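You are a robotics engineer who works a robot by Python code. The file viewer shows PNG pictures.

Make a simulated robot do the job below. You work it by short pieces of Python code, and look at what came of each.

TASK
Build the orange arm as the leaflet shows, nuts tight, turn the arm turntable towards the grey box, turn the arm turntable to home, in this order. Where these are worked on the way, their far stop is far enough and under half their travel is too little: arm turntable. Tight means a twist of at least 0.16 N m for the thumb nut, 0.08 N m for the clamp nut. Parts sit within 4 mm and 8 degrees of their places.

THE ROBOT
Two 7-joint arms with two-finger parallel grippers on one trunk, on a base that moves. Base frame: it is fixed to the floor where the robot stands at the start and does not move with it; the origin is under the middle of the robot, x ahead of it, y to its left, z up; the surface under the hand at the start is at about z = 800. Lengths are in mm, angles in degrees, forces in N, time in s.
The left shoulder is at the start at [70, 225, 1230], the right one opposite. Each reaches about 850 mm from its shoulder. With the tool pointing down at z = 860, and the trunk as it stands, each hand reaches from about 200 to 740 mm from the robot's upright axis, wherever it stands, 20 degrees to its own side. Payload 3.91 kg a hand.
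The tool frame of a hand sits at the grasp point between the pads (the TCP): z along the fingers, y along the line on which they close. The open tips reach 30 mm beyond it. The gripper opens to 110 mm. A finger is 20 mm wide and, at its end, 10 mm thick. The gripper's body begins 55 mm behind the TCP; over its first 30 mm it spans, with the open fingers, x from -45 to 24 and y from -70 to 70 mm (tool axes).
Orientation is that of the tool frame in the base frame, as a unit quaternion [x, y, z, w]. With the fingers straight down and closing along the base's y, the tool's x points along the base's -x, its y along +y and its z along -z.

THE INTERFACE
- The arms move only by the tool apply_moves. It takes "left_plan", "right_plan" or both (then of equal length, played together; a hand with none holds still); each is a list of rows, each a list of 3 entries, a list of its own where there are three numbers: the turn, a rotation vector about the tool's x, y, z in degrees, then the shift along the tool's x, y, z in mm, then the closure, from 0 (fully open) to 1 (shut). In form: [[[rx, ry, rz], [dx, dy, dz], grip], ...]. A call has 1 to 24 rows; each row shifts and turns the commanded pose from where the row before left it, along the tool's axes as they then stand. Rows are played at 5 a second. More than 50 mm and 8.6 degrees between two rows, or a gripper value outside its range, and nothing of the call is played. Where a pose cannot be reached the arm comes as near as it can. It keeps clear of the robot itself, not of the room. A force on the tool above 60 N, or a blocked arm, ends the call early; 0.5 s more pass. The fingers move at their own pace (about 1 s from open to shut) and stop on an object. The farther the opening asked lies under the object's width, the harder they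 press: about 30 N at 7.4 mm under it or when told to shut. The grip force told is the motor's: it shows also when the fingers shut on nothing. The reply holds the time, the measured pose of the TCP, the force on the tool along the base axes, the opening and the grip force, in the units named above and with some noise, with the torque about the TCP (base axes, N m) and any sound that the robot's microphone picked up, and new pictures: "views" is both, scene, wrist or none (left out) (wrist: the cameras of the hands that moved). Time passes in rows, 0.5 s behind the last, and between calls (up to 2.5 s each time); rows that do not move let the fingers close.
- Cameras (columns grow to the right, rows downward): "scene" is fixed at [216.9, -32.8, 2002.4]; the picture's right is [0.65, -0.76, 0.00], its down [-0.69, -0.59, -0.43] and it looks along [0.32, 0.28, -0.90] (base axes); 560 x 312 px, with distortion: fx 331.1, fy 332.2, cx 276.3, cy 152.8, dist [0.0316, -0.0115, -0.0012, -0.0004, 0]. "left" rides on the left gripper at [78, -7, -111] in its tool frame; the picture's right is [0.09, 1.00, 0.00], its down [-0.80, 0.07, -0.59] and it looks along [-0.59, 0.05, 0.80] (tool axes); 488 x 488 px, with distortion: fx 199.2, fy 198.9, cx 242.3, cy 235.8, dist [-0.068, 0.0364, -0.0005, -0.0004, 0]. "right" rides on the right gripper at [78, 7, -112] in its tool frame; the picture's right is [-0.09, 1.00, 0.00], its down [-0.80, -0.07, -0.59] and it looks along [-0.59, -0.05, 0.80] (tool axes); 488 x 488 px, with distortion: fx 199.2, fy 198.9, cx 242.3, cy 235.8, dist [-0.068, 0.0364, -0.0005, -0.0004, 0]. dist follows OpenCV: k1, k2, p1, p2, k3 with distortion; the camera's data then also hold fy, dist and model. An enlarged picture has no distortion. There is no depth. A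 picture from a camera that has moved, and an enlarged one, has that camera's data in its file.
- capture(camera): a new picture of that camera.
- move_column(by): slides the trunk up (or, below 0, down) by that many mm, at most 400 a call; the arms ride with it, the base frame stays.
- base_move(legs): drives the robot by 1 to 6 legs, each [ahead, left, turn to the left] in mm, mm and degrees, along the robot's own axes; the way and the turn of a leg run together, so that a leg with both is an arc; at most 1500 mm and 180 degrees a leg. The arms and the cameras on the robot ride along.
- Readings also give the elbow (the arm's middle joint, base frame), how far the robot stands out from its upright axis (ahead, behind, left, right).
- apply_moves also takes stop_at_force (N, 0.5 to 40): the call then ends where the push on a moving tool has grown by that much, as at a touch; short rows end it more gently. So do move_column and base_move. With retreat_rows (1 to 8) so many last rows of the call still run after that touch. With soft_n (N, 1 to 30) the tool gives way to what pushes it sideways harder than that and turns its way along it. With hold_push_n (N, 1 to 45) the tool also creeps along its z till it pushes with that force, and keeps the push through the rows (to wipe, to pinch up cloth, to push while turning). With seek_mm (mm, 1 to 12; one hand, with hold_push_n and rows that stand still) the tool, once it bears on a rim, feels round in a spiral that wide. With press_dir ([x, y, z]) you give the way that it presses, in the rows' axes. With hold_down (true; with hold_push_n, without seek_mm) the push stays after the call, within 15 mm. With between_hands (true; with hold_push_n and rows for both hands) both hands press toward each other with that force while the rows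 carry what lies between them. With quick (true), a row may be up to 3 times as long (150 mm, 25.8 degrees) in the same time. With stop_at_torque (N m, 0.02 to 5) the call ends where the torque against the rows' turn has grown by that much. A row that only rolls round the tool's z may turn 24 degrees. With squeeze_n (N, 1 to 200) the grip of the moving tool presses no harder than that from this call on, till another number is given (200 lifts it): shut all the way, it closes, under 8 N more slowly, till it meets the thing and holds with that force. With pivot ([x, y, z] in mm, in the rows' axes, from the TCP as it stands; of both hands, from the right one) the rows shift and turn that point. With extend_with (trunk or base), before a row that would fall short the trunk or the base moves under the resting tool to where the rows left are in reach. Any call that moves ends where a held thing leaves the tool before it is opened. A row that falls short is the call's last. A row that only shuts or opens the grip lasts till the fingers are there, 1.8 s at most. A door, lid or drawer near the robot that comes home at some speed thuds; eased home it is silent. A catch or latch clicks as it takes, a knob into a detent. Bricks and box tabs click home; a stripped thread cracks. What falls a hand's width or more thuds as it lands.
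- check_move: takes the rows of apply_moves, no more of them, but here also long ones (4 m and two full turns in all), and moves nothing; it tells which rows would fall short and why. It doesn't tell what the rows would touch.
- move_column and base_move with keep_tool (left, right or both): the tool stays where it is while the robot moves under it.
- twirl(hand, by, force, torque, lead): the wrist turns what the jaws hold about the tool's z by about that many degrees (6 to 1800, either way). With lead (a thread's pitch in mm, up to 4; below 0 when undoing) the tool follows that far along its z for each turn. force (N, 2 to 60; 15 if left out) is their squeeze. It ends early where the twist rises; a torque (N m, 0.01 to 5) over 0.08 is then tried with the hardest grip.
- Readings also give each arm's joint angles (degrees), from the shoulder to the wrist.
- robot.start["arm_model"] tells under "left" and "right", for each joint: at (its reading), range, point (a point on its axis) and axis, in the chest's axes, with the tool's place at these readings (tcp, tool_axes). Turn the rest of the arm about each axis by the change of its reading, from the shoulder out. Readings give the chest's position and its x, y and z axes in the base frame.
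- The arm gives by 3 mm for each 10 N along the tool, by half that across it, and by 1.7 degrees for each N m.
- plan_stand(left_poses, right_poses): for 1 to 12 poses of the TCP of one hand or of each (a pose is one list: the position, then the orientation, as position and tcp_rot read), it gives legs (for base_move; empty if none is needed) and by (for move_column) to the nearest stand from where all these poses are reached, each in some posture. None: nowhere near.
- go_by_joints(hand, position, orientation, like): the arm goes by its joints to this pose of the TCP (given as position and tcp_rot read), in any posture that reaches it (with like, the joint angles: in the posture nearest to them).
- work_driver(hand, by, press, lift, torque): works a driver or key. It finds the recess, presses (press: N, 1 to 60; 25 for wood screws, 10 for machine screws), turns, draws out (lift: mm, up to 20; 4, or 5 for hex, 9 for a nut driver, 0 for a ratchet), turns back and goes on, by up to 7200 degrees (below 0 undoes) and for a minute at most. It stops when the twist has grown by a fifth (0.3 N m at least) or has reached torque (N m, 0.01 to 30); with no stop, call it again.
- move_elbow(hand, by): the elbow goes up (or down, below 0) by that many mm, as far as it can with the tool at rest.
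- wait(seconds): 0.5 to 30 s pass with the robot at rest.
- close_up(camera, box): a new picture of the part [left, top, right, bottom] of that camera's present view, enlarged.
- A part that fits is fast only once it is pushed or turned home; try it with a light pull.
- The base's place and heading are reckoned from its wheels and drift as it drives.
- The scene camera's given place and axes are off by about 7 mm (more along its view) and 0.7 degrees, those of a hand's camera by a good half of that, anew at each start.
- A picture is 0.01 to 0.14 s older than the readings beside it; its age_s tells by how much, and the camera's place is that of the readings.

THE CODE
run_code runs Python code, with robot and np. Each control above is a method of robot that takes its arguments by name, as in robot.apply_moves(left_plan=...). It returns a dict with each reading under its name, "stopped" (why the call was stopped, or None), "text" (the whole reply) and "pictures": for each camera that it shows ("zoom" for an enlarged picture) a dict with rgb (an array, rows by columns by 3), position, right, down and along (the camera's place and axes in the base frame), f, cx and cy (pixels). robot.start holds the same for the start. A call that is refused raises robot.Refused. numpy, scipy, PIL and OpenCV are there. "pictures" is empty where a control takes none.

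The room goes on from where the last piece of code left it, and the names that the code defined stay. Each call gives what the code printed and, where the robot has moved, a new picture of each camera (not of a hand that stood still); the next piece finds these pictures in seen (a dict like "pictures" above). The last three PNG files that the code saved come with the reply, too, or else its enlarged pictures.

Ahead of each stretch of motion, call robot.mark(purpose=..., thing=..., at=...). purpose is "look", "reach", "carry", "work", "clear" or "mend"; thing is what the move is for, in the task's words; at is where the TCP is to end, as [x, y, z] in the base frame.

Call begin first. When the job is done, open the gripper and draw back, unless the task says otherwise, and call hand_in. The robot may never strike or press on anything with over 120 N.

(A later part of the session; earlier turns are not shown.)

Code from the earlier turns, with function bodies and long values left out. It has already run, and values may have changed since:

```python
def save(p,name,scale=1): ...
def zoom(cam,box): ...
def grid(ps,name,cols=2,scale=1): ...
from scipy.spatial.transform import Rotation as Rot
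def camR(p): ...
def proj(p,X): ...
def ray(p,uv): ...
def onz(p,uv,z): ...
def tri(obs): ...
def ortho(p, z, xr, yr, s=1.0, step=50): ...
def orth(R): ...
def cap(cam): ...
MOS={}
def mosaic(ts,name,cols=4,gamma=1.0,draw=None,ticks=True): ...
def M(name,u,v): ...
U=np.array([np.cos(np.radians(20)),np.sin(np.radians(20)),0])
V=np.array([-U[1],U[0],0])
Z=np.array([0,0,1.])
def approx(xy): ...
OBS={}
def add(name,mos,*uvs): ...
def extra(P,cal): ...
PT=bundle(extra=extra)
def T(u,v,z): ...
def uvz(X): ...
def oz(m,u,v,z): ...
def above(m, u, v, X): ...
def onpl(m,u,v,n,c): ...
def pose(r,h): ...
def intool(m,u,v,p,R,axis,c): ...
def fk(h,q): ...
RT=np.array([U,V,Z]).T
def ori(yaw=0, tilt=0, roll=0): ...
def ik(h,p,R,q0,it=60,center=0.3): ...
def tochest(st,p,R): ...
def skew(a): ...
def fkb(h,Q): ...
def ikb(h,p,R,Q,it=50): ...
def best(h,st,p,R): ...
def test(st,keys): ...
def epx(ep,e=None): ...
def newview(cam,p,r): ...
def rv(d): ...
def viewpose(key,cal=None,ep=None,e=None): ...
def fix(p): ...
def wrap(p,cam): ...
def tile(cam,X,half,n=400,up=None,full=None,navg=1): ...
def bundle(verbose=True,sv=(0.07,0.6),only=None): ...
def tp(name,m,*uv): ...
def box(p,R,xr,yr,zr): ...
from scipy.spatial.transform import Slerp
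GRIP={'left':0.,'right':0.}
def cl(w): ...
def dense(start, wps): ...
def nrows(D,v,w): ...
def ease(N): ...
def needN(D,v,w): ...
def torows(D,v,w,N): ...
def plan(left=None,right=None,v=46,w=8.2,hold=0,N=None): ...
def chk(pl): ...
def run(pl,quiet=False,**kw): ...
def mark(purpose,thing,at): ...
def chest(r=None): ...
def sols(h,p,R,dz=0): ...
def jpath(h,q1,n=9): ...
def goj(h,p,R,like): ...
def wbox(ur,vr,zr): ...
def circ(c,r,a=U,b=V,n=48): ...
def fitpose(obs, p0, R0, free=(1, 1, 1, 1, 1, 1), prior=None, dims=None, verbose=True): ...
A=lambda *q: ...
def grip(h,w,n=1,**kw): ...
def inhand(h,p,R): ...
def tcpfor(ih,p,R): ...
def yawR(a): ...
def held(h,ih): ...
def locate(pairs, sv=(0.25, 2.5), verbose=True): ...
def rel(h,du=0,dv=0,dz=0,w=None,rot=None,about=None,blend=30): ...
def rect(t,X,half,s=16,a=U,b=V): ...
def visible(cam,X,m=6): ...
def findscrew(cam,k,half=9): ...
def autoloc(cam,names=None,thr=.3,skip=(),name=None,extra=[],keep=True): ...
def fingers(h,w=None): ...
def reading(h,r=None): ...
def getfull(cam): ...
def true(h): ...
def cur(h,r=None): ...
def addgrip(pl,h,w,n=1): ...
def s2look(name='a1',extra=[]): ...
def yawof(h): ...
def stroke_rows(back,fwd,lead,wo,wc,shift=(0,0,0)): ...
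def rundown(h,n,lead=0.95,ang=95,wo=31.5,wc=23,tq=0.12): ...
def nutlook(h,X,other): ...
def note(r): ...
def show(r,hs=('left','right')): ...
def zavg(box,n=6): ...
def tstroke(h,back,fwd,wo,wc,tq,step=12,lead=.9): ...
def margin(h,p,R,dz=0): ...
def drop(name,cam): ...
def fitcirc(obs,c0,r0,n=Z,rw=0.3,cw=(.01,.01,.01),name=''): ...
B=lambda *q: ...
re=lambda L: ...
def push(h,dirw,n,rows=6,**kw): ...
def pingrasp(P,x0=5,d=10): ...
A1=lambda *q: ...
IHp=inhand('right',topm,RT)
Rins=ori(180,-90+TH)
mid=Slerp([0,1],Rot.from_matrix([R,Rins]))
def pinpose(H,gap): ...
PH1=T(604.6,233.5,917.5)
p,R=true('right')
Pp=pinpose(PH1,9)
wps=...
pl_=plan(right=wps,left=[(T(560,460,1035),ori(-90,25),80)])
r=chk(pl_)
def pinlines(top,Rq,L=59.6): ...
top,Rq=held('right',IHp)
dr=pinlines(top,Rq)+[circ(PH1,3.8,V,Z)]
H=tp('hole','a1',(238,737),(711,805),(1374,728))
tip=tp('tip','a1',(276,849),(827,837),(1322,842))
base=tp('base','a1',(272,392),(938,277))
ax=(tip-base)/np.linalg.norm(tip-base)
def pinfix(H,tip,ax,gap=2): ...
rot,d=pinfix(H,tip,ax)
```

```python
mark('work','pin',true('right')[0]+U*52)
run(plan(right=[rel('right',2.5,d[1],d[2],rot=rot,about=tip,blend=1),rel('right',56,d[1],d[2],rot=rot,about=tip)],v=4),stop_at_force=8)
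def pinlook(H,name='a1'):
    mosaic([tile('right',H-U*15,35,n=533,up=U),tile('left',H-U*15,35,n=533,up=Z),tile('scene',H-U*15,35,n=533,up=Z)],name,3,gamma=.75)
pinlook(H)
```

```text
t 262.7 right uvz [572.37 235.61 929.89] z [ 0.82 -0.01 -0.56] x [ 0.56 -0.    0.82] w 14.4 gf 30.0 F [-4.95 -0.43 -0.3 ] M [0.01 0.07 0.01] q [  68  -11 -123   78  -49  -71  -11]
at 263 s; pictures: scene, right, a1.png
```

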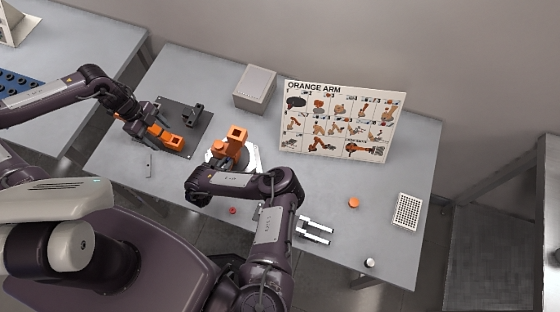

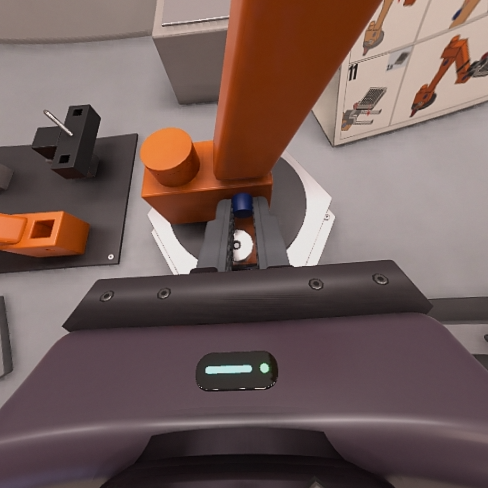

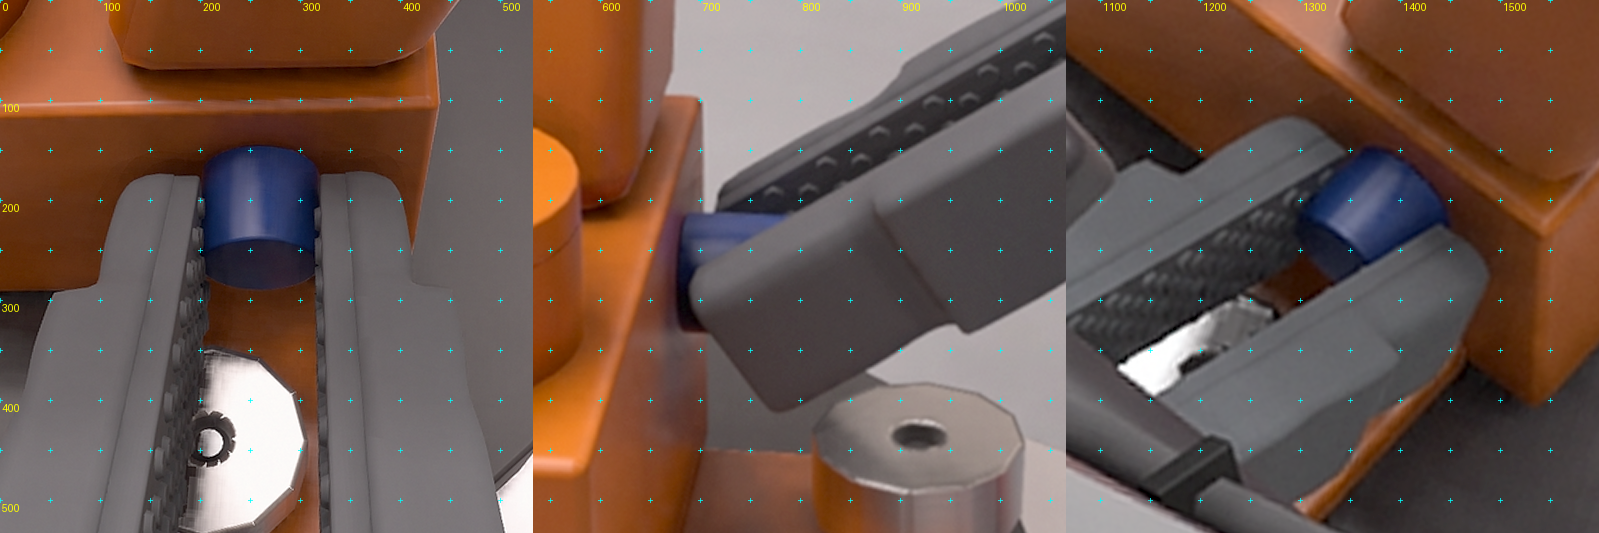

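```python
r=push('right',U,16,rows=7)
autoloc('right',['h2','h5','rs2'],thr=.55); top,Rq=held('right',IHp); print('top',uvz(top))
pinlook(H)
```

```text
t 264.3 right uvz [572.7  235.92 930.09] z [ 0.82 -0.   -0.57] x [0.57 0.   0.82] w 14.6 gf 30.2 F [-14.57  -3.02   0.83] M [-0.02  0.16 -0.09] q [  69  -11 -123   78  -49  -70  -11]
  h2 score 0.79 [-0.25  0.8 ] 
  h5 score 0.19 [-5.04  2.81] no
top [590.61 236.07 917.93]
at 264 s; pictures: scene, a1.png
```

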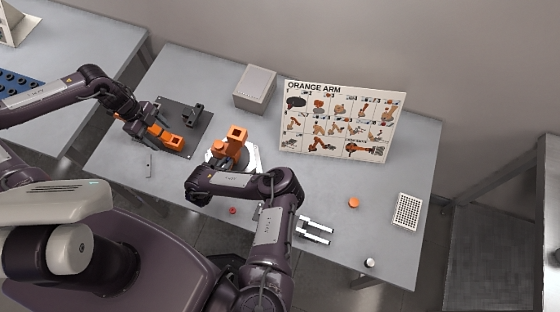

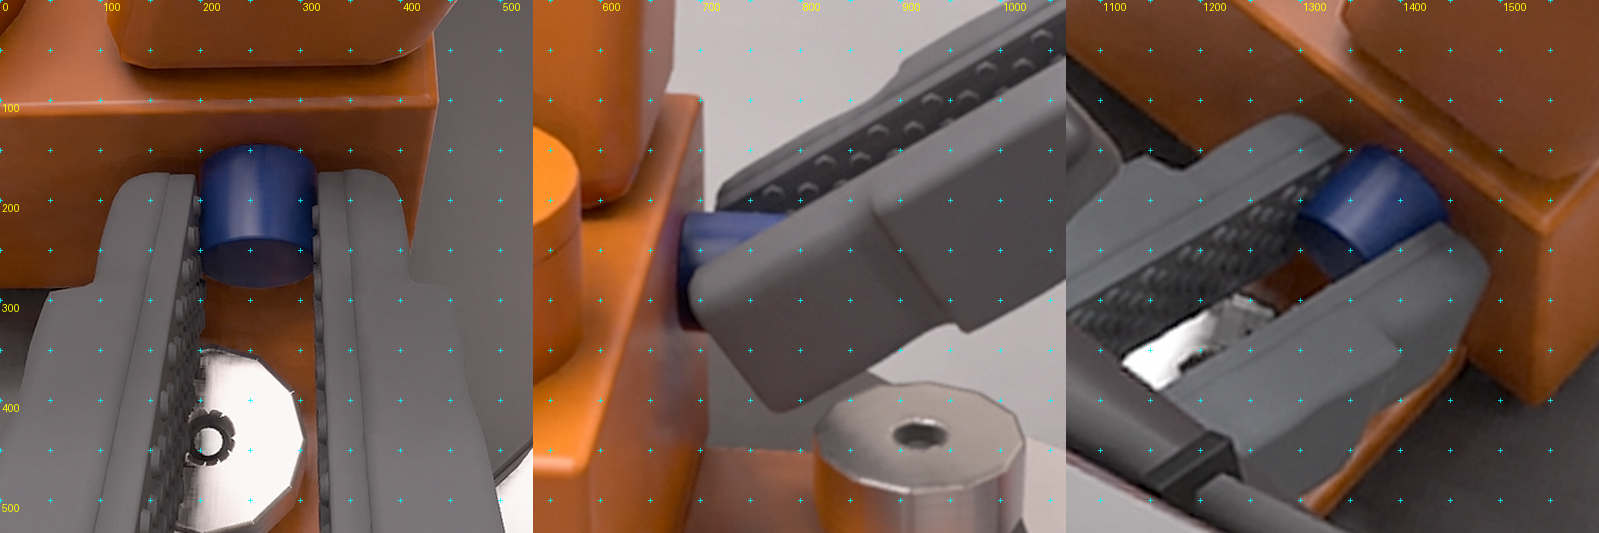

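```python
def release(h,w,back=None,mm=0):
    p,R=true(h); rows=[]
    if mm: rows.append([[0,0,0],[float(x) for x in R.T@(np.array(back)*mm)],GRIP[h]])
    rows.append([[0,0,0],[0,0,0],cl(w)])
    return run({h+'_plan':rows})
p,R=true('right'); mark('clear','pin',T(450,-100,1130))
release('right',28,-U,3.3)
p,R=true('right'); Rwait=ori(90,55); mid=Slerp([0,1],Rot.from_matrix([R,Rwait]))
FAg=T(626,635,967)
Rw=[(p-R[:,2]*50,R,30,25),(T(480,110,1040),mid(.5).as_matrix(),30,70),(T(450,-100,1130),Rwait,30)]
Lw=[(FAg+T(-15,-40,75),ori(-90,8),72,40),(FAg+Z*55,ori(-90),68)]
pl_=plan(right=Rw,left=Lw); r=chk(pl_)
if 'would fall short' not in r['text']:
    mark('reach','forearm link',FAg); run(pl_)
autoloc('left',thr=.6); autoloc('right',thr=.6)
mosaic([tile('left',T(626,655,969),60,n=533,up=U),tile('scene',T(626,655,955),60,n=533,up=U),tile('left',T(626,490,850),45,n=533,up=U),tile('right',T(627,194,1085),45,n=533,up=Z),tile('scene',T(627,194,1085),35,n=533,up=U),tile('scene',T(626,490,850),45,n=533,up=U)],'a1',3,gamma=.9)
```

```text
t 265.2 right uvz [575.31 233.16 930.99] z [ 0.82 -0.01 -0.57] x [ 0.57 -0.    0.82] w 28.1 gf 0.1 F [-8.34 -5.37  2.1 ] M [ 0.01  0.01 -0.02] q [  69  -11 -123   78  -49  -70  -11]
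19 rows: right hand would fall short: row 13, 14, 15, 16, 17, 18, 19 (row 13: the arm would meet the robot's body; short by 6.0 mm and 2.0 degrees; another posture of the arm reaches the last pose; with extend_with the robot looks for a place from which the rows are in reach)
  h1 score 0.84 [0.83 5.05] 
  h2 score 0.09 [-6.95  0.23] no
  h3 score 0.07 [-6.27 -5.56] no
  h4 score 0.72 [-0.22  3.64] 
  h5 score 0.65 [0.32 3.47] 
  h6 score 0.74 [0.77 3.53] 
  rs1 score 0.57 [0.91 6.89] no
  rs2 score 0.87 [0.51 2.89] 
view shift uvz [-0.58 -1.27  0.62] rot [-0.2   0.01 -0.  ] res [0.1  0.06 0.14 0.18 0.02]
  h2 score 0.79 [-0.68 -0.89] 
  h3 score 0.07 [-3.32 -6.47] no
  h4 score 0.14 [-5.9   1.88] no
  h5 score 0.20 [-5.05  1.83] no
at 265 s; pictures: scene, right, a1.png
```

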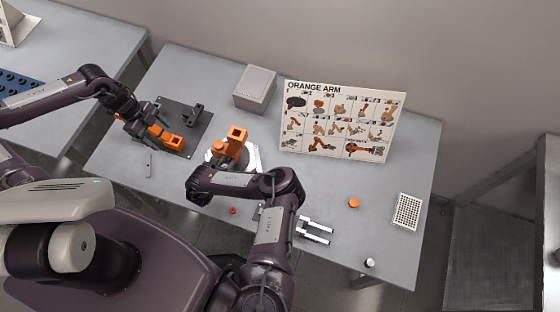

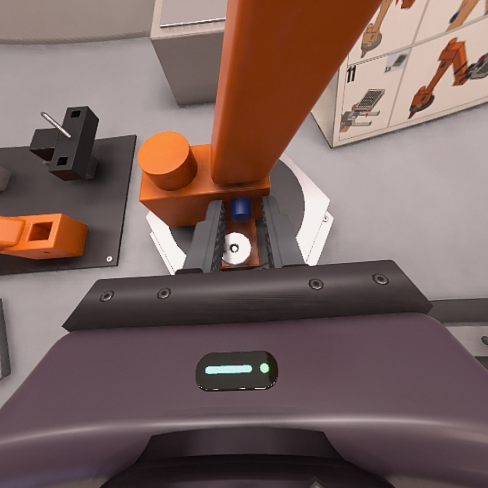

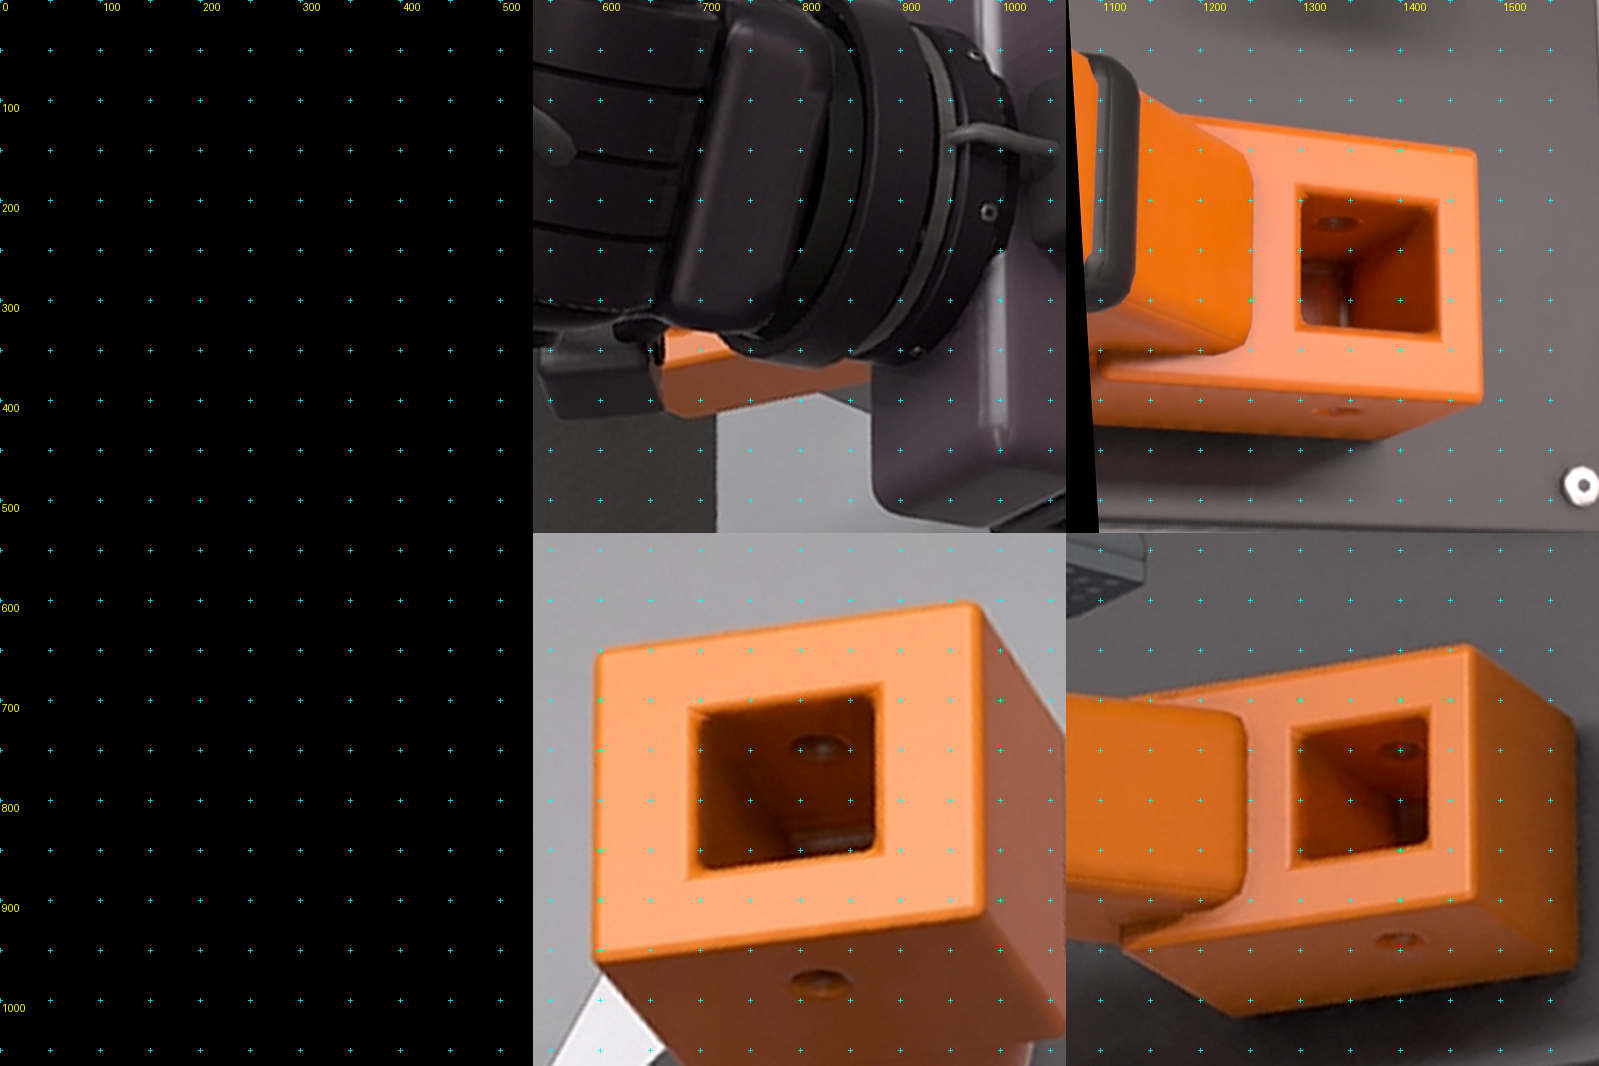

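```python
SQ2=np.mean([oz('a1',*q,1088.3) for q in [(686,706),(885,681),(886,854),(686,880)]],0); print('UA socket',uvz(SQ2))
p,R=true('right'); M2=PT['m2']
for W,Rq in [(T(500,-130,1110),ori(90,50)),(T(520,-150,1080),ori(90,55)),(T(500,-200,1110),ori(90,55)),(T(480,-250,1100),ori(90,55))]:
    mid=Slerp([0,1],Rot.from_matrix([R,Rq]))
    Rw=[(p-R[:,2]*50,R,30,25),(T(530,110,1010),mid(.55).as_matrix(),30,70),(W,Rq,30)]
    chk(plan(right=Rw))
```

```text
UA socket [ 628.45  194.81 1088.3 ]
19 rows: every row is in reach
19 rows: every row is in reach
19 rows: every row is in reach
20 rows: every row is in reach
at 265 s; pictures: scene
```

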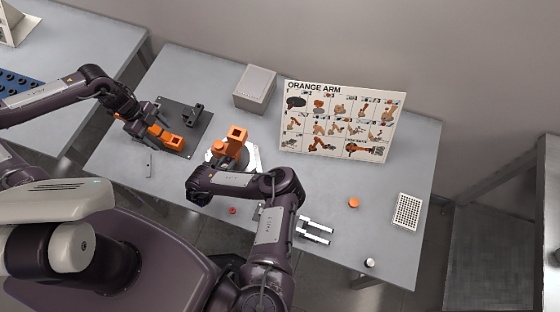

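```python
Rq=ori(90,55); mid=Slerp([0,1],Rot.from_matrix([R,Rq]))
Rw=[(p-R[:,2]*55,R,28,25),(T(525,110,1010),mid(.55).as_matrix(),26,70),(T(455,-195,1110),Rq,22)]
pl_=plan(right=Rw,left=Lw); r=chk(pl_)
if 'would fall short' not in r['text']:
    mark('reach','forearm link',FAg); run(pl_)
autoloc('left',thr=.6); autoloc('right',thr=.6)
mosaic([tile('left',T(626,655,969),60,n=533,up=U),tile('scene',T(626,655,955),60,n=533,up=U),tile('left',T(626,490,850),45,n=533,up=U),tile('right',T(627,194,1085),45,n=533,up=Z),tile('scene',T(627,194,1085),35,n=533,up=U),tile('scene',T(600,234,917),35,n=533,up=U)],'a1',3,gamma=.9)
```

```text
19 rows: every row is in reach
t 269.6 left uvz [ 626.23  635.97 1022.32] z [ 0. -0. -1.] x [ 0.  1. -0.] w 68.4 gf 0.0 F [ 0.38  0.18 -0.4 ] M [ 0.02  0.02 -0.01] q [  90   70 -107   72  -73    5    8]
t 269.6 right uvz [ 459.11 -197.34 1106.57] z [-0.    0.82 -0.57] x [ 0.01 -0.57 -0.82] w 22.7 gf 0.1 F [ 0.09 -0.35  0.7 ] M [0.02 0.   0.04] q [ 38  86 -52  98 -70  50   8]
  rs2 score 0.77 [-0.62  0.9 ] 
  rs3 score 0.69 [0.81 0.99] 
view shift uvz [ 0.16 -1.16 -1.25] rot [-0.08  0.05  0.13] res [0.02 0.02]
  h1 score 0.70 [-0.09 -2.37] 
  h2 score 0.67 [-0.16 -1.71] 
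  h3 score 0.75 [-0.06 -1.16] 
  h4 score 0.12 [-5.32  1.24] no
  h5 score 0.01 [1.56 3.87] no
  h6 score 0.75 [-0.1  -2.34] 
  rs1 score 0.68 [-0.02 -2.41] 
  rs2 score 0.54 [-4.99  6.23] no
  rs3 score 0.05 [ 4.45 -4.16] no
view shift uvz [0.43 1.32 1.41] rot [-0.05  0.17 -0.04] res [0.02 0.03 0.04 0.05 0.08]
at 270 s; pictures: scene, right, left, a1.png
```

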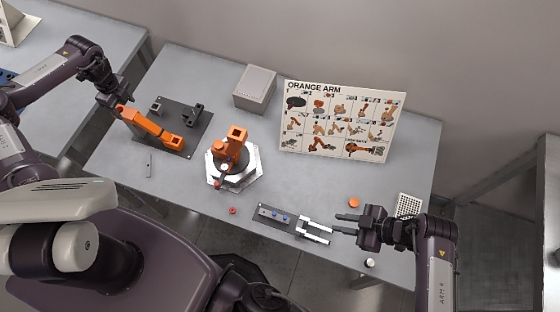

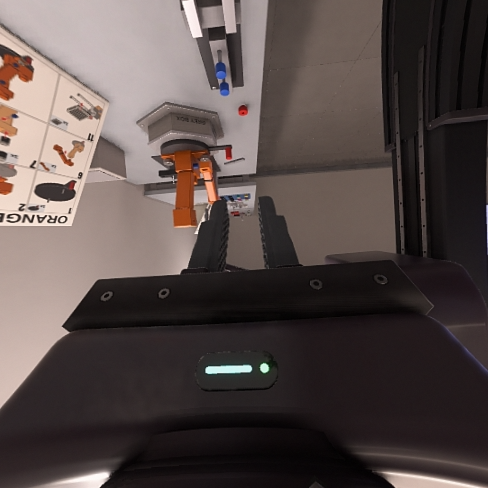

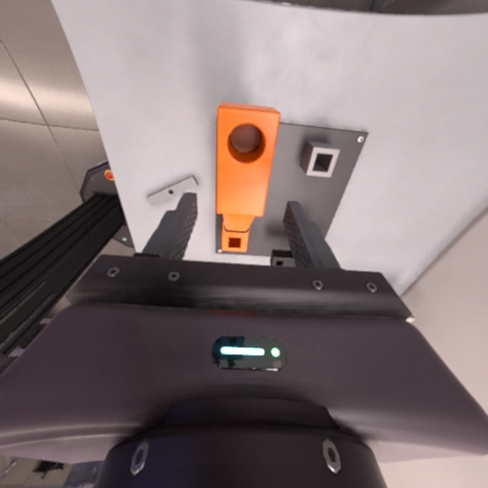

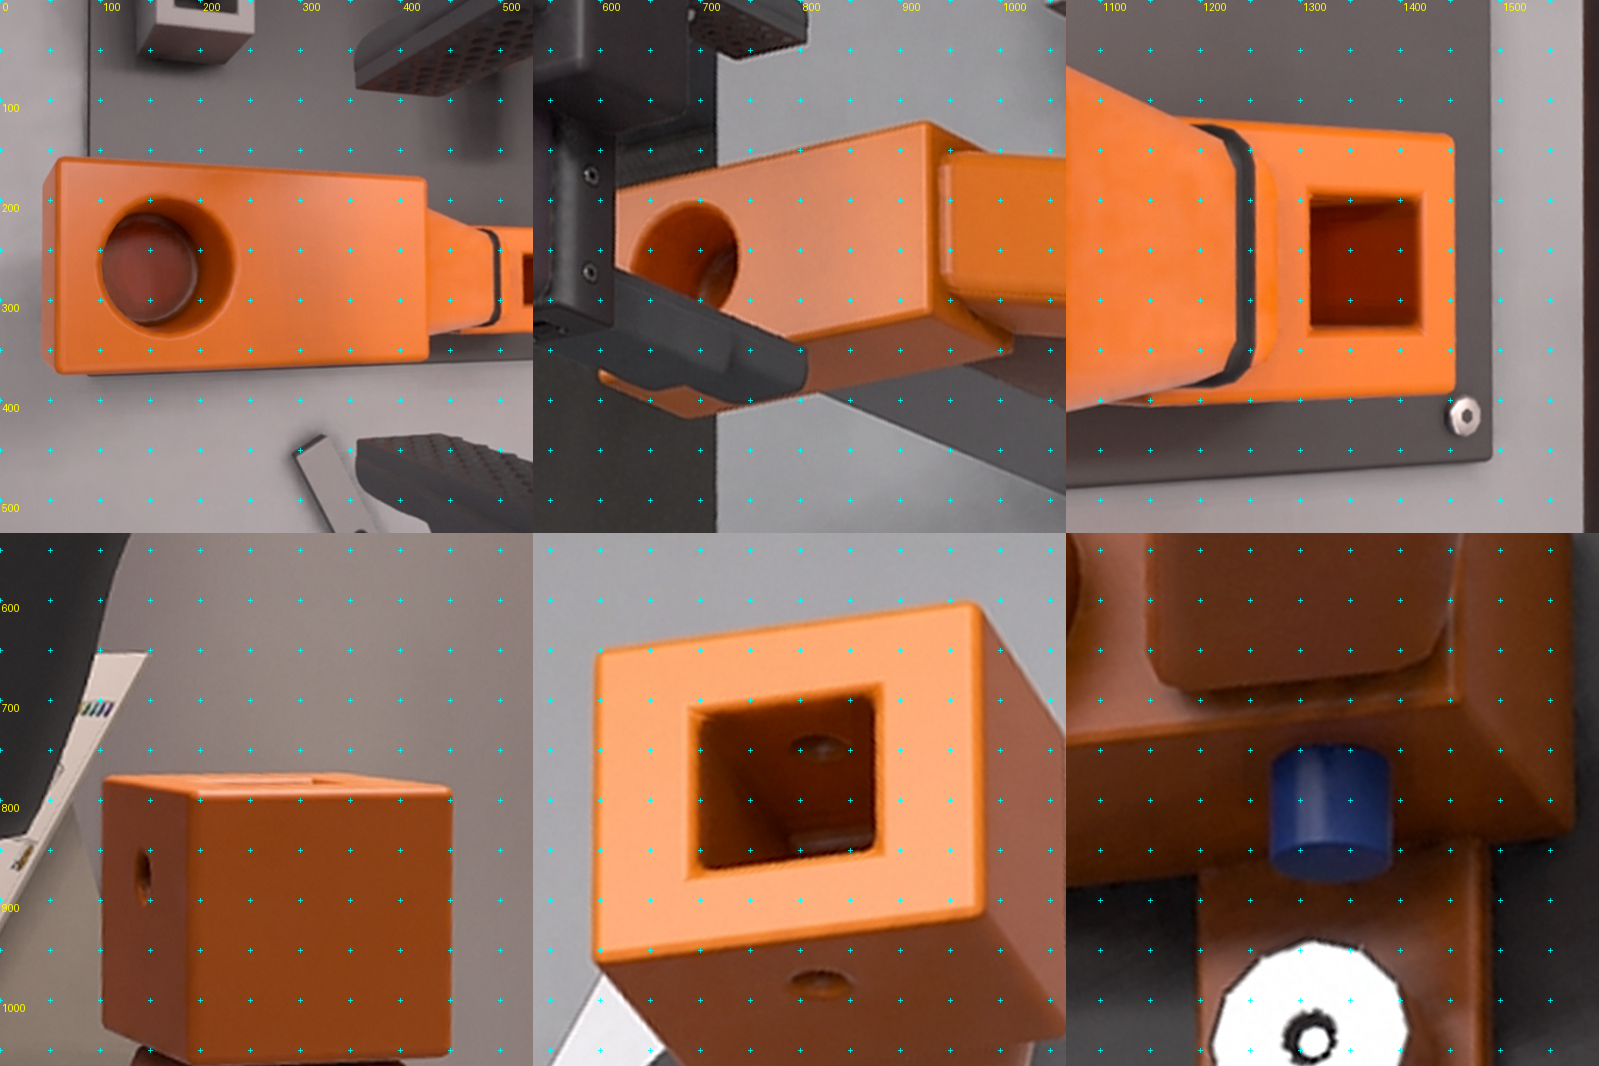

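```python
a_=tp('UA near -v','a1',(192,793),(986,912)); b_=tp('UA far -v','a1',(452,788),(979,599)); c_=tp('UA near +v','a1',(103,779),(593,962)); PH2=tp('hole2','a1',(144,876),(822,983))
zt=(a_[2]+b_[2]+c_[2])/3; SQ2=np.mean([oz('a1',*q,zt) for q in [(686,706),(885,681),(886,854),(686,880)]],0); print('UA socket',uvz(SQ2))
f1=tp('FA far -v','a1',(427,176),(930,120)); f2=tp('FA near -v','a1',(429,358),(932,311))
zz=(f1[2]+f2[2])/2
f3=oz('a1',58,156,zz+3.4); f4=oz('a1',57,374,zz+3.4); frh=oz('a1',166,267,zz+2.6); print(uvz(f3),uvz(f4),'round',uvz(frh))
FAg=np.r_[uvz((f1+f2)/2)[0],636,zz+1]; FAg=T(*FAg)-Z*0; print(uvz(FAg))
run(plan(left=[(FAg+Z*25,ori(-90),62,10),(FAg,ori(-90),58)],v=16))
autoloc('left',['rs2','rs3'],thr=.6)
mosaic([tile('left',T(626,655,969),60,n=800,up=U)],'a2',1,draw=fingers('left')+[f1,f2,f3,f4,frh])
```

```text
UA near -v             [ 606.21  167.95 1087.28] [0.25, 0.25]
UA far -v              [ 650.88  168.4  1087.57] [0.29, 0.29]
UA near +v             [ 606.14  221.45 1087.75] [0.06, 0.06]
hole2                  [ 605.88  194.89 1072.37] [0.08, 0.08]
UA socket [ 628.82  195.06 1087.53]
FA far -v              [648.86 611.59 965.74] [0.2, 0.2]
FA near -v             [604.09 611.39 965.85] [0.12, 0.12]
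[648.18 700.55 969.19] [603.31 700.3  969.19] round [625.52 677.67 968.39]
[626.48 636.   966.79]
t 271.5 left uvz [627.51 638.37 966.62] z [ 0. -0. -1.] x [ 0.  1. -0.] w 62.7 gf 0.0 F [0.71 0.49 0.1 ] M [-0.01  0.01  0.01] q [  82   67 -108   68  -65    6    8]
  rs3 score 0.67 [1.86 1.12]
at 272 s; pictures: scene, left, a2.png
```

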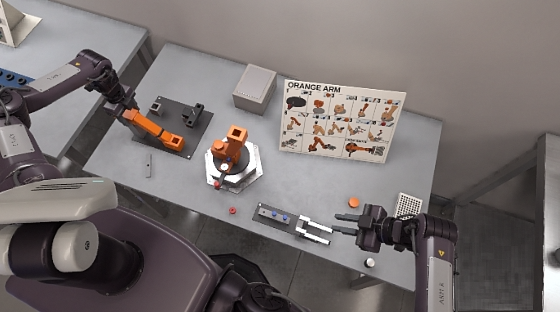

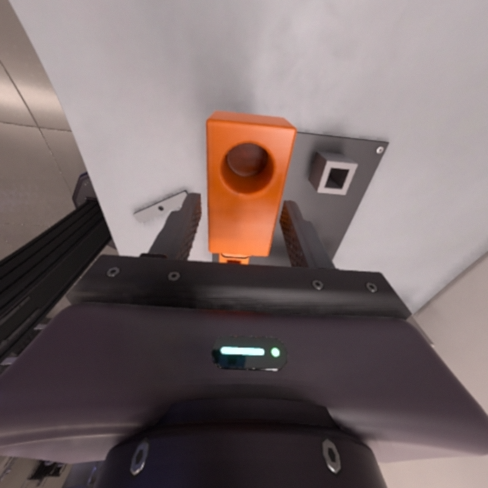

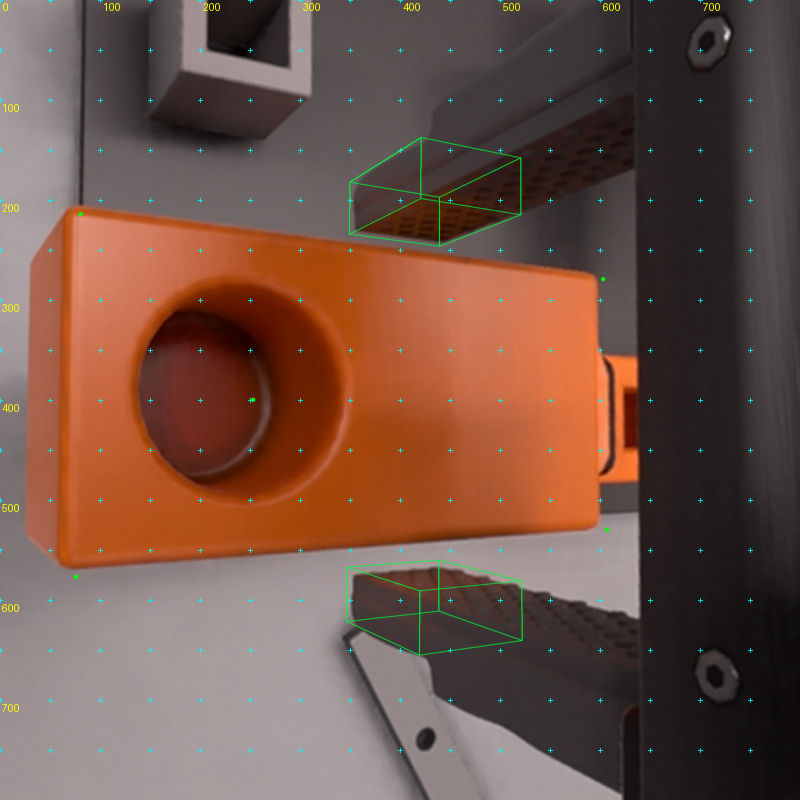

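```python
locate([(f1,B(597,273)),(f2,B(599,528)),(f3,B(68,205)),(f4,B(62,570)),(frh,B(243,392)),(PT['rs3'],OBS['rs3'][-1])],sv=(.15,1.5))
p,R=true('left'); d=R.T@(FAg-p); print(uvz(p),d)
run({'left_plan':[[[0,0,0],[0,float(d[1]),0],cl(54)],[[0,0,0],[0,0,0],1.0]]})
autoloc('left',['rs3'],thr=.6)
t1=tile('left',T(626,655,969),60,n=800,up=U); tS=tile('scene',T(626,640,900),90,n=800,up=Z)
mosaic([t1,tS],'a2',2)
```

```text
view shift uvz [-0.58 -1.45 -0.21] rot [-0.06  0.17  0.15] res [0.17 0.4  0.06 0.04 0.18 0.06]
[626.79 636.82 966.47] [-0.82 -0.32 -0.32]
t 272.6 left uvz [627.67 638.21 966.82] z [-0. -0. -1.] x [ 0.  1. -0.] w 45.8 gf 30.3 F [1.17 1.17 2.2 ] M [ 0.03 -0.03  0.02] q [  82   66 -108   68  -65    6    8]
  rs3 score 0.67 [1.11 1.14]
at 273 s; pictures: scene, left, a2.png
```

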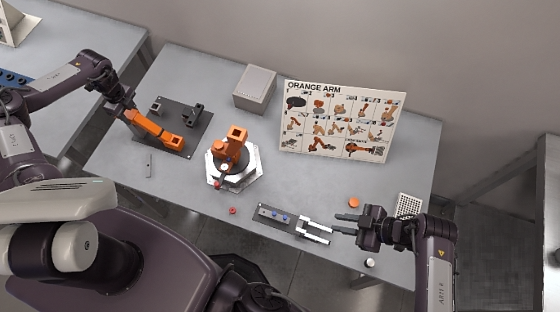

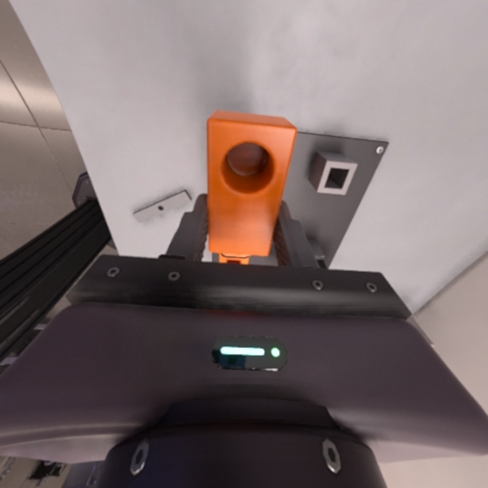

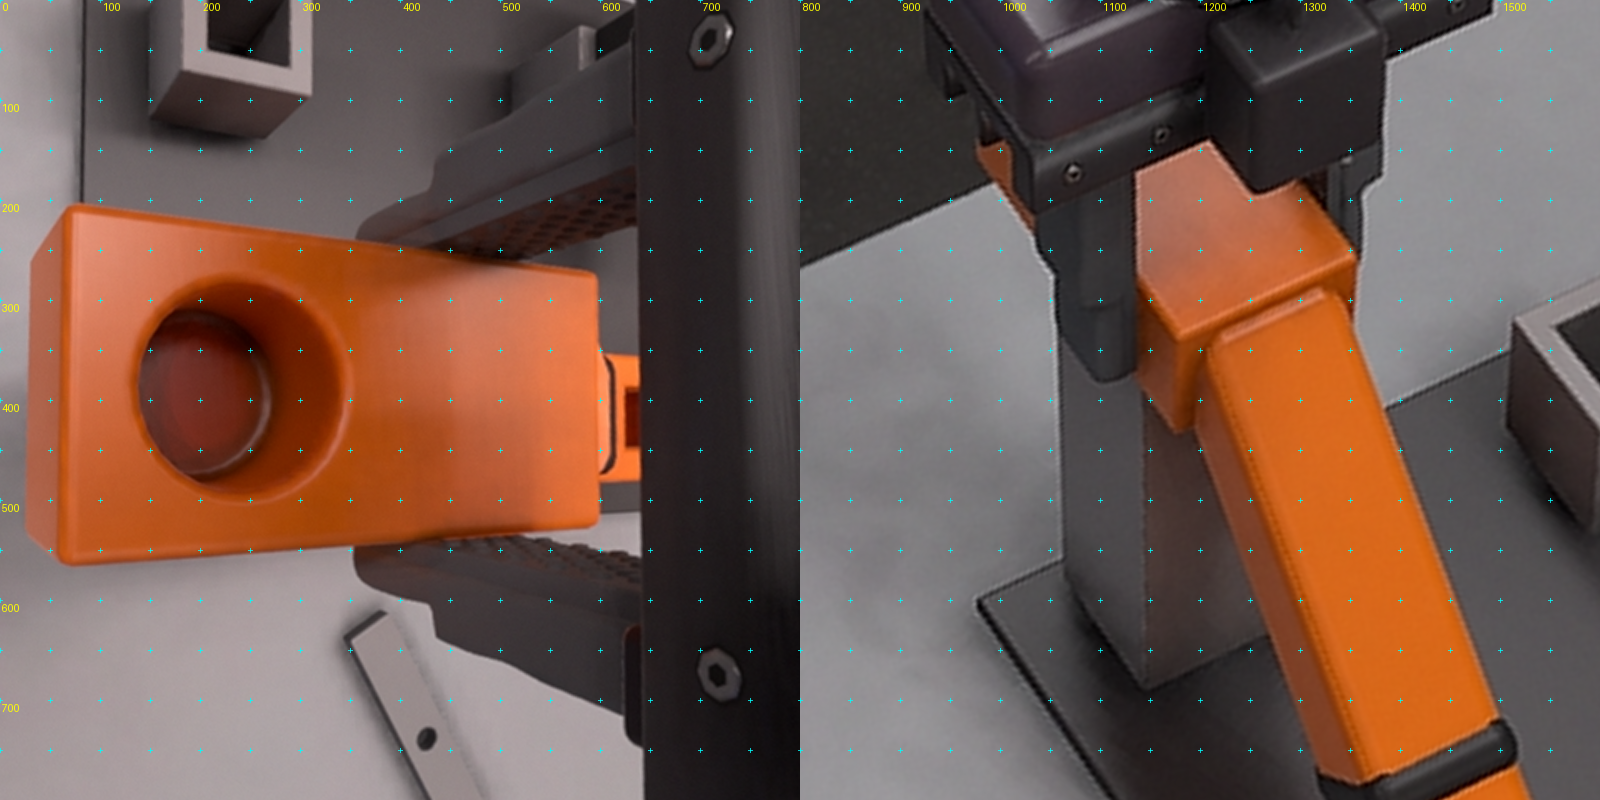

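```python
locate([(f1,B(598,272)),(f2,B(599,526)),(f3,B(69,203)),(f4,B(63,567)),(frh,B(243,390)),(PT['rs3'],OBS['rs3'][-1])],sv=(.15,1.5))
print('stand',uvz(oz('a2',1146,688,806.3)),uvz(oz('a2',1066,595,806.3)))
RF0=rv(U*2.3)@RT
IHf=inhand('left',T(626,653.3,901.5),RF0); print(IHf[0])
Pp,Rp=tcpfor(IHf,SQ2+Z*12,rv(U*0.5)@RT); print(uvz(Pp))
mark('carry','forearm link',Pp-Z*45)
r=run(plan(left=[rel('left',0,0,40)],v=5),stop_at_force=15)
if not r['stopped']:
    p,R=true('left')
    pl_=plan(left=[(p+T(-25,-40,105),R,None,60),(T(552,350,1180),Rp,None,70),(Pp+T(-72,5,16),Rp,None,45),(Pp+T(0,0,14),Rp,None,10),(Pp,Rp)]); r=chk(pl_)
    if 'would fall short' not in r['text']: run(pl_)
autoloc('left',thr=.6); autoloc('right',['h1','h2','h3','h6','rs1'],thr=.6)
tb,Rt=held('left',IHf); print(uvz(tb))
dr=box(tb,Rt,(-11.3,11.3),(-11.3,11.3),(0,33))
mosaic([tile('right',SQ2+Z*25,50,n=800,up=Z),tile('scene',SQ2+Z*15,50,n=800,up=Z,navg=2)],'a1',2,gamma=.8,draw=dr)
```

```text
view shift uvz [-1.23 -1.24 -0.1 ] rot [-0.11  0.01  0.2 ] res [0.17 0.4  0.08 0.11 0.19 0.06]
stand [608.41 634.82 806.3 ] [605.42 667.88 806.3 ]
[16.65 -0.66 65.33]
[ 629.51  180.6  1165.38]
t 275.0 left uvz [ 626.67  637.19 1007.42] z [-0.  0. -1.] x [0. 1. 0.] w 45.8 gf 30.2 F [ 0.72 -0.37 -2.8 ] M [ 0.15  0.01 -0.02] q [  87   69 -106   71  -71    5    8]
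15 rows: every row is in reach
t 279.3 left uvz [ 631.3   182.66 1165.29] z [ 0.   -0.03 -1.  ] x [-0.    1.   -0.03] w 45.8 gf 29.6 F [ 0.03  0.09 -1.1 ] M [ 0.12  0.02 -0.02] q [ 118   19 -119   92  -68   26   77]
  h1 score 0.26 [-3.03  3.87] no
  h2 score 0.01 [-3.2   5.44] no
  h3 score 0.00 [ 1.4  -2.83] no
  h4 score 0.65 [-0.74  1.2 ] 
  h6 score 0.74 [-1.18  1.03] 
  rs1 score 0.66 [-1.07  0.99] 
view shift uvz [ 1.01 -0.21 -0.72] rot [-0.11  0.   -0.01] res [0.08 0.11 0.07]
  h1 score 0.75 [-0.14 -0.61] 
  h2 score 0.70 [-0.06 -0.35] 
  h3 score 0.73 [0.37 0.44] 
  h6 score 0.73 [-0.25  0.05] 
  rs1 score 0.73 [-0.19 -1.  ] 
view shift uvz [0.44 1.48 0.82] rot [-0.1   0.12 -0.05] res [0.07 0.04 0.04 0.05 0.05]
[ 631.87  196.55 1098.84]
at 279 s; pictures: scene, left, a1.png
```

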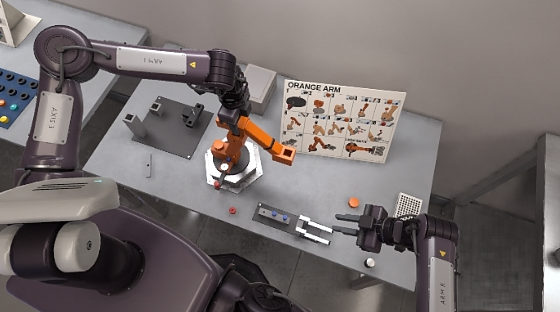

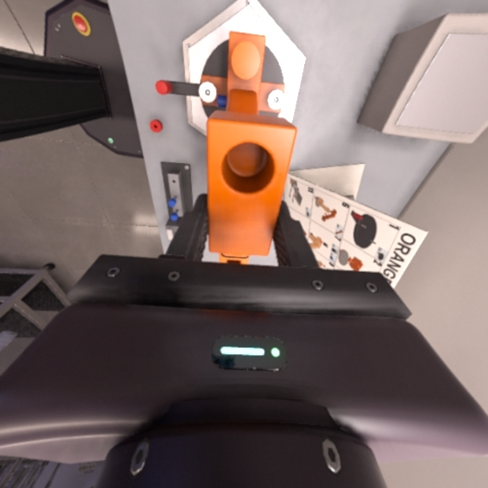

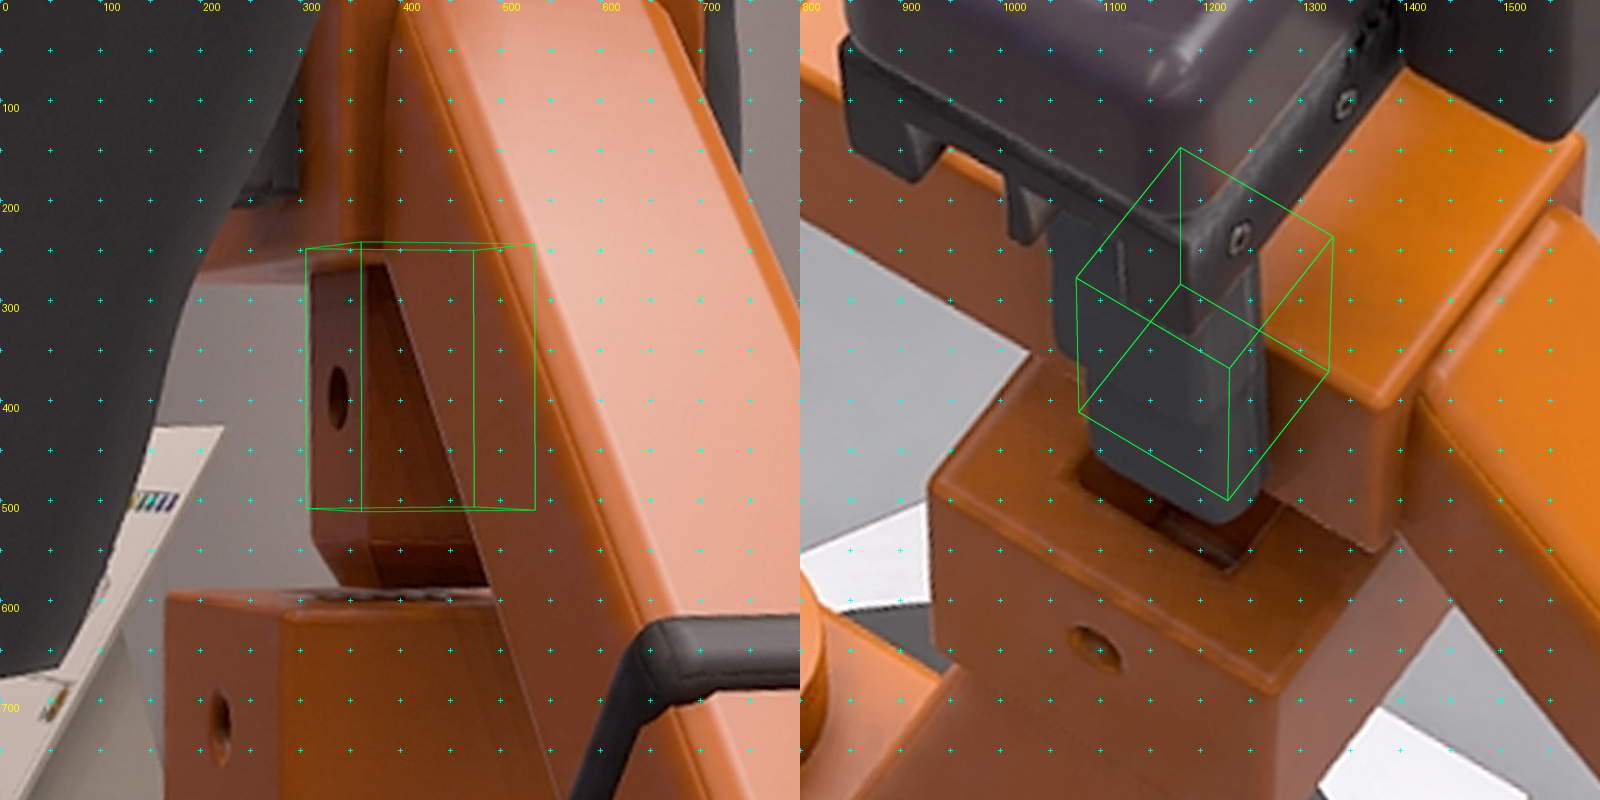

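```python
print(uvz(SQ2)); p,R=held('left',IHf); print(uvz(p),Rot.from_matrix(RT.T@R).as_euler('ZYX',degrees=True))
print(IHf)
dr=box(SQ2,RT,(-11.5,11.5),(-11.5,11.5),(0,0.01))
mosaic([tile('right',SQ2+Z*10,40,n=533,up=Z),tile('scene',SQ2+Z*10,50,n=533,up=Z),tile('left',SQ2,70,n=533)],'a1',3,gamma=.75,draw=dr)
mosaic([tile('right',SQ2-V*60-Z*40,200,n=533,up=Z),tile('scene',SQ2-V*60-Z*40,250,n=533,up=Z),tile('left',SQ2-V*60,250,n=533)],'a2',3,gamma=.75)
```

```text
[ 628.82  195.06 1087.53]
[ 631.87  196.55 1098.84] [ 0.05 -0.24  0.37]
(array([16.65, -0.66, 65.33]), array([[-0.  ,  1.  , -0.04],
       [ 1.  ,  0.  , -0.  ],
       [-0.  , -0.04, -1.  ]]))
at 279 s; pictures: a1.png, a2.png
```

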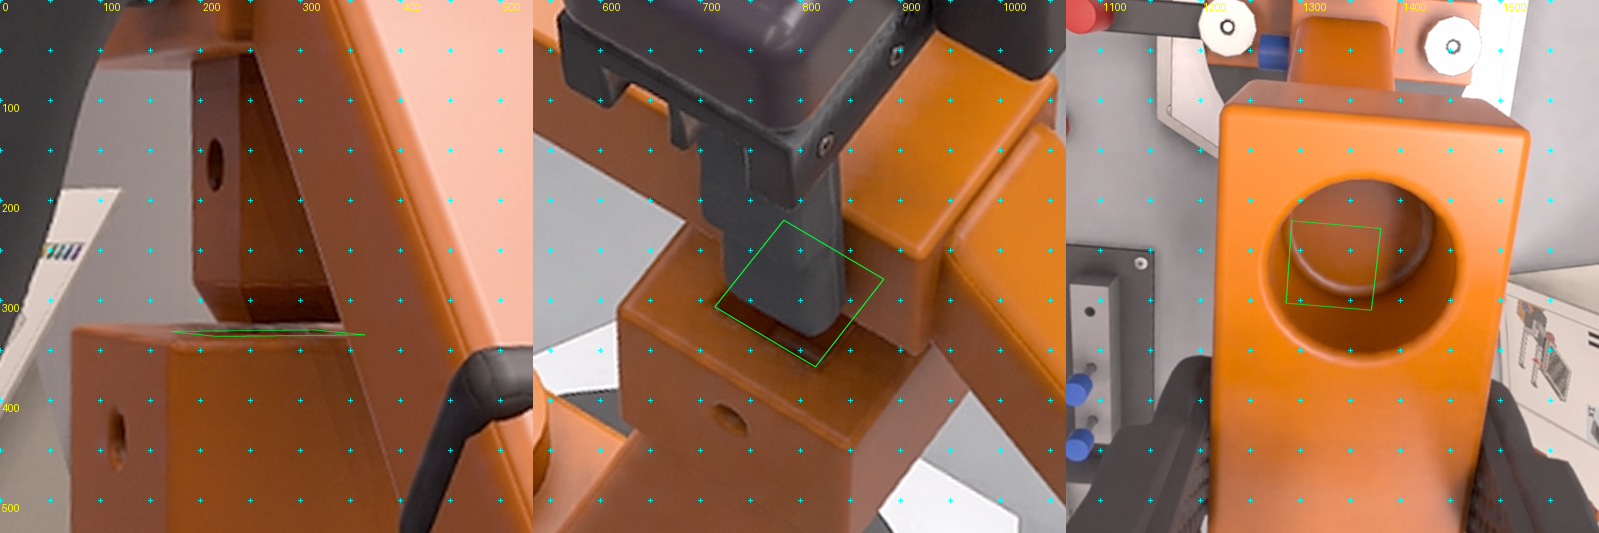

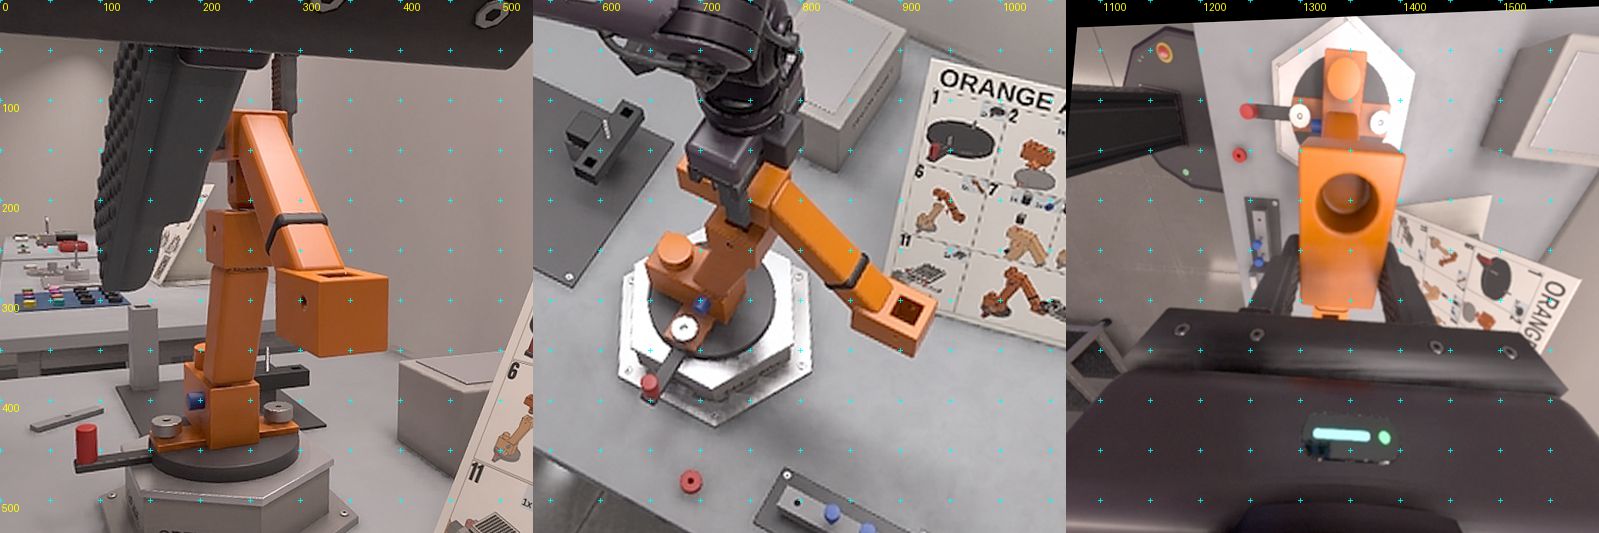

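```python
p,R=true('left')
w1=rel('left',-3.5,-1.3,0.3,blend=1); w2=rel('left',-3.5,-1.3,-3,blend=1); w3=rel('left',-3.5,-1.3,-12)
mark('carry','forearm',p+T(-3.5,-1.3,-42))
pl=plan(left=[w1,w2,w3],v=3)
r=run(pl,stop_at_force=7)
mosaic([tile('right',SQ2+Z*10,40,n=533,up=Z),tile('scene',SQ2+Z*10,50,n=533,up=Z),tile('left',SQ2,70,n=533)],'a1',3,gamma=.75,draw=dr)
```

```text
t 281.7 left uvz [ 626.91  180.53 1153.59] z [ 0.01 -0.03 -1.  ] x [-0.    1.   -0.03] w 45.8 gf 30.1 F [ 0.43  1.76 -2.7 ] M [ 0.2  -0.04 -0.02] q [ 116   18 -119   92  -67   24   78]
at 282 s; pictures: scene, left, a1.png
```

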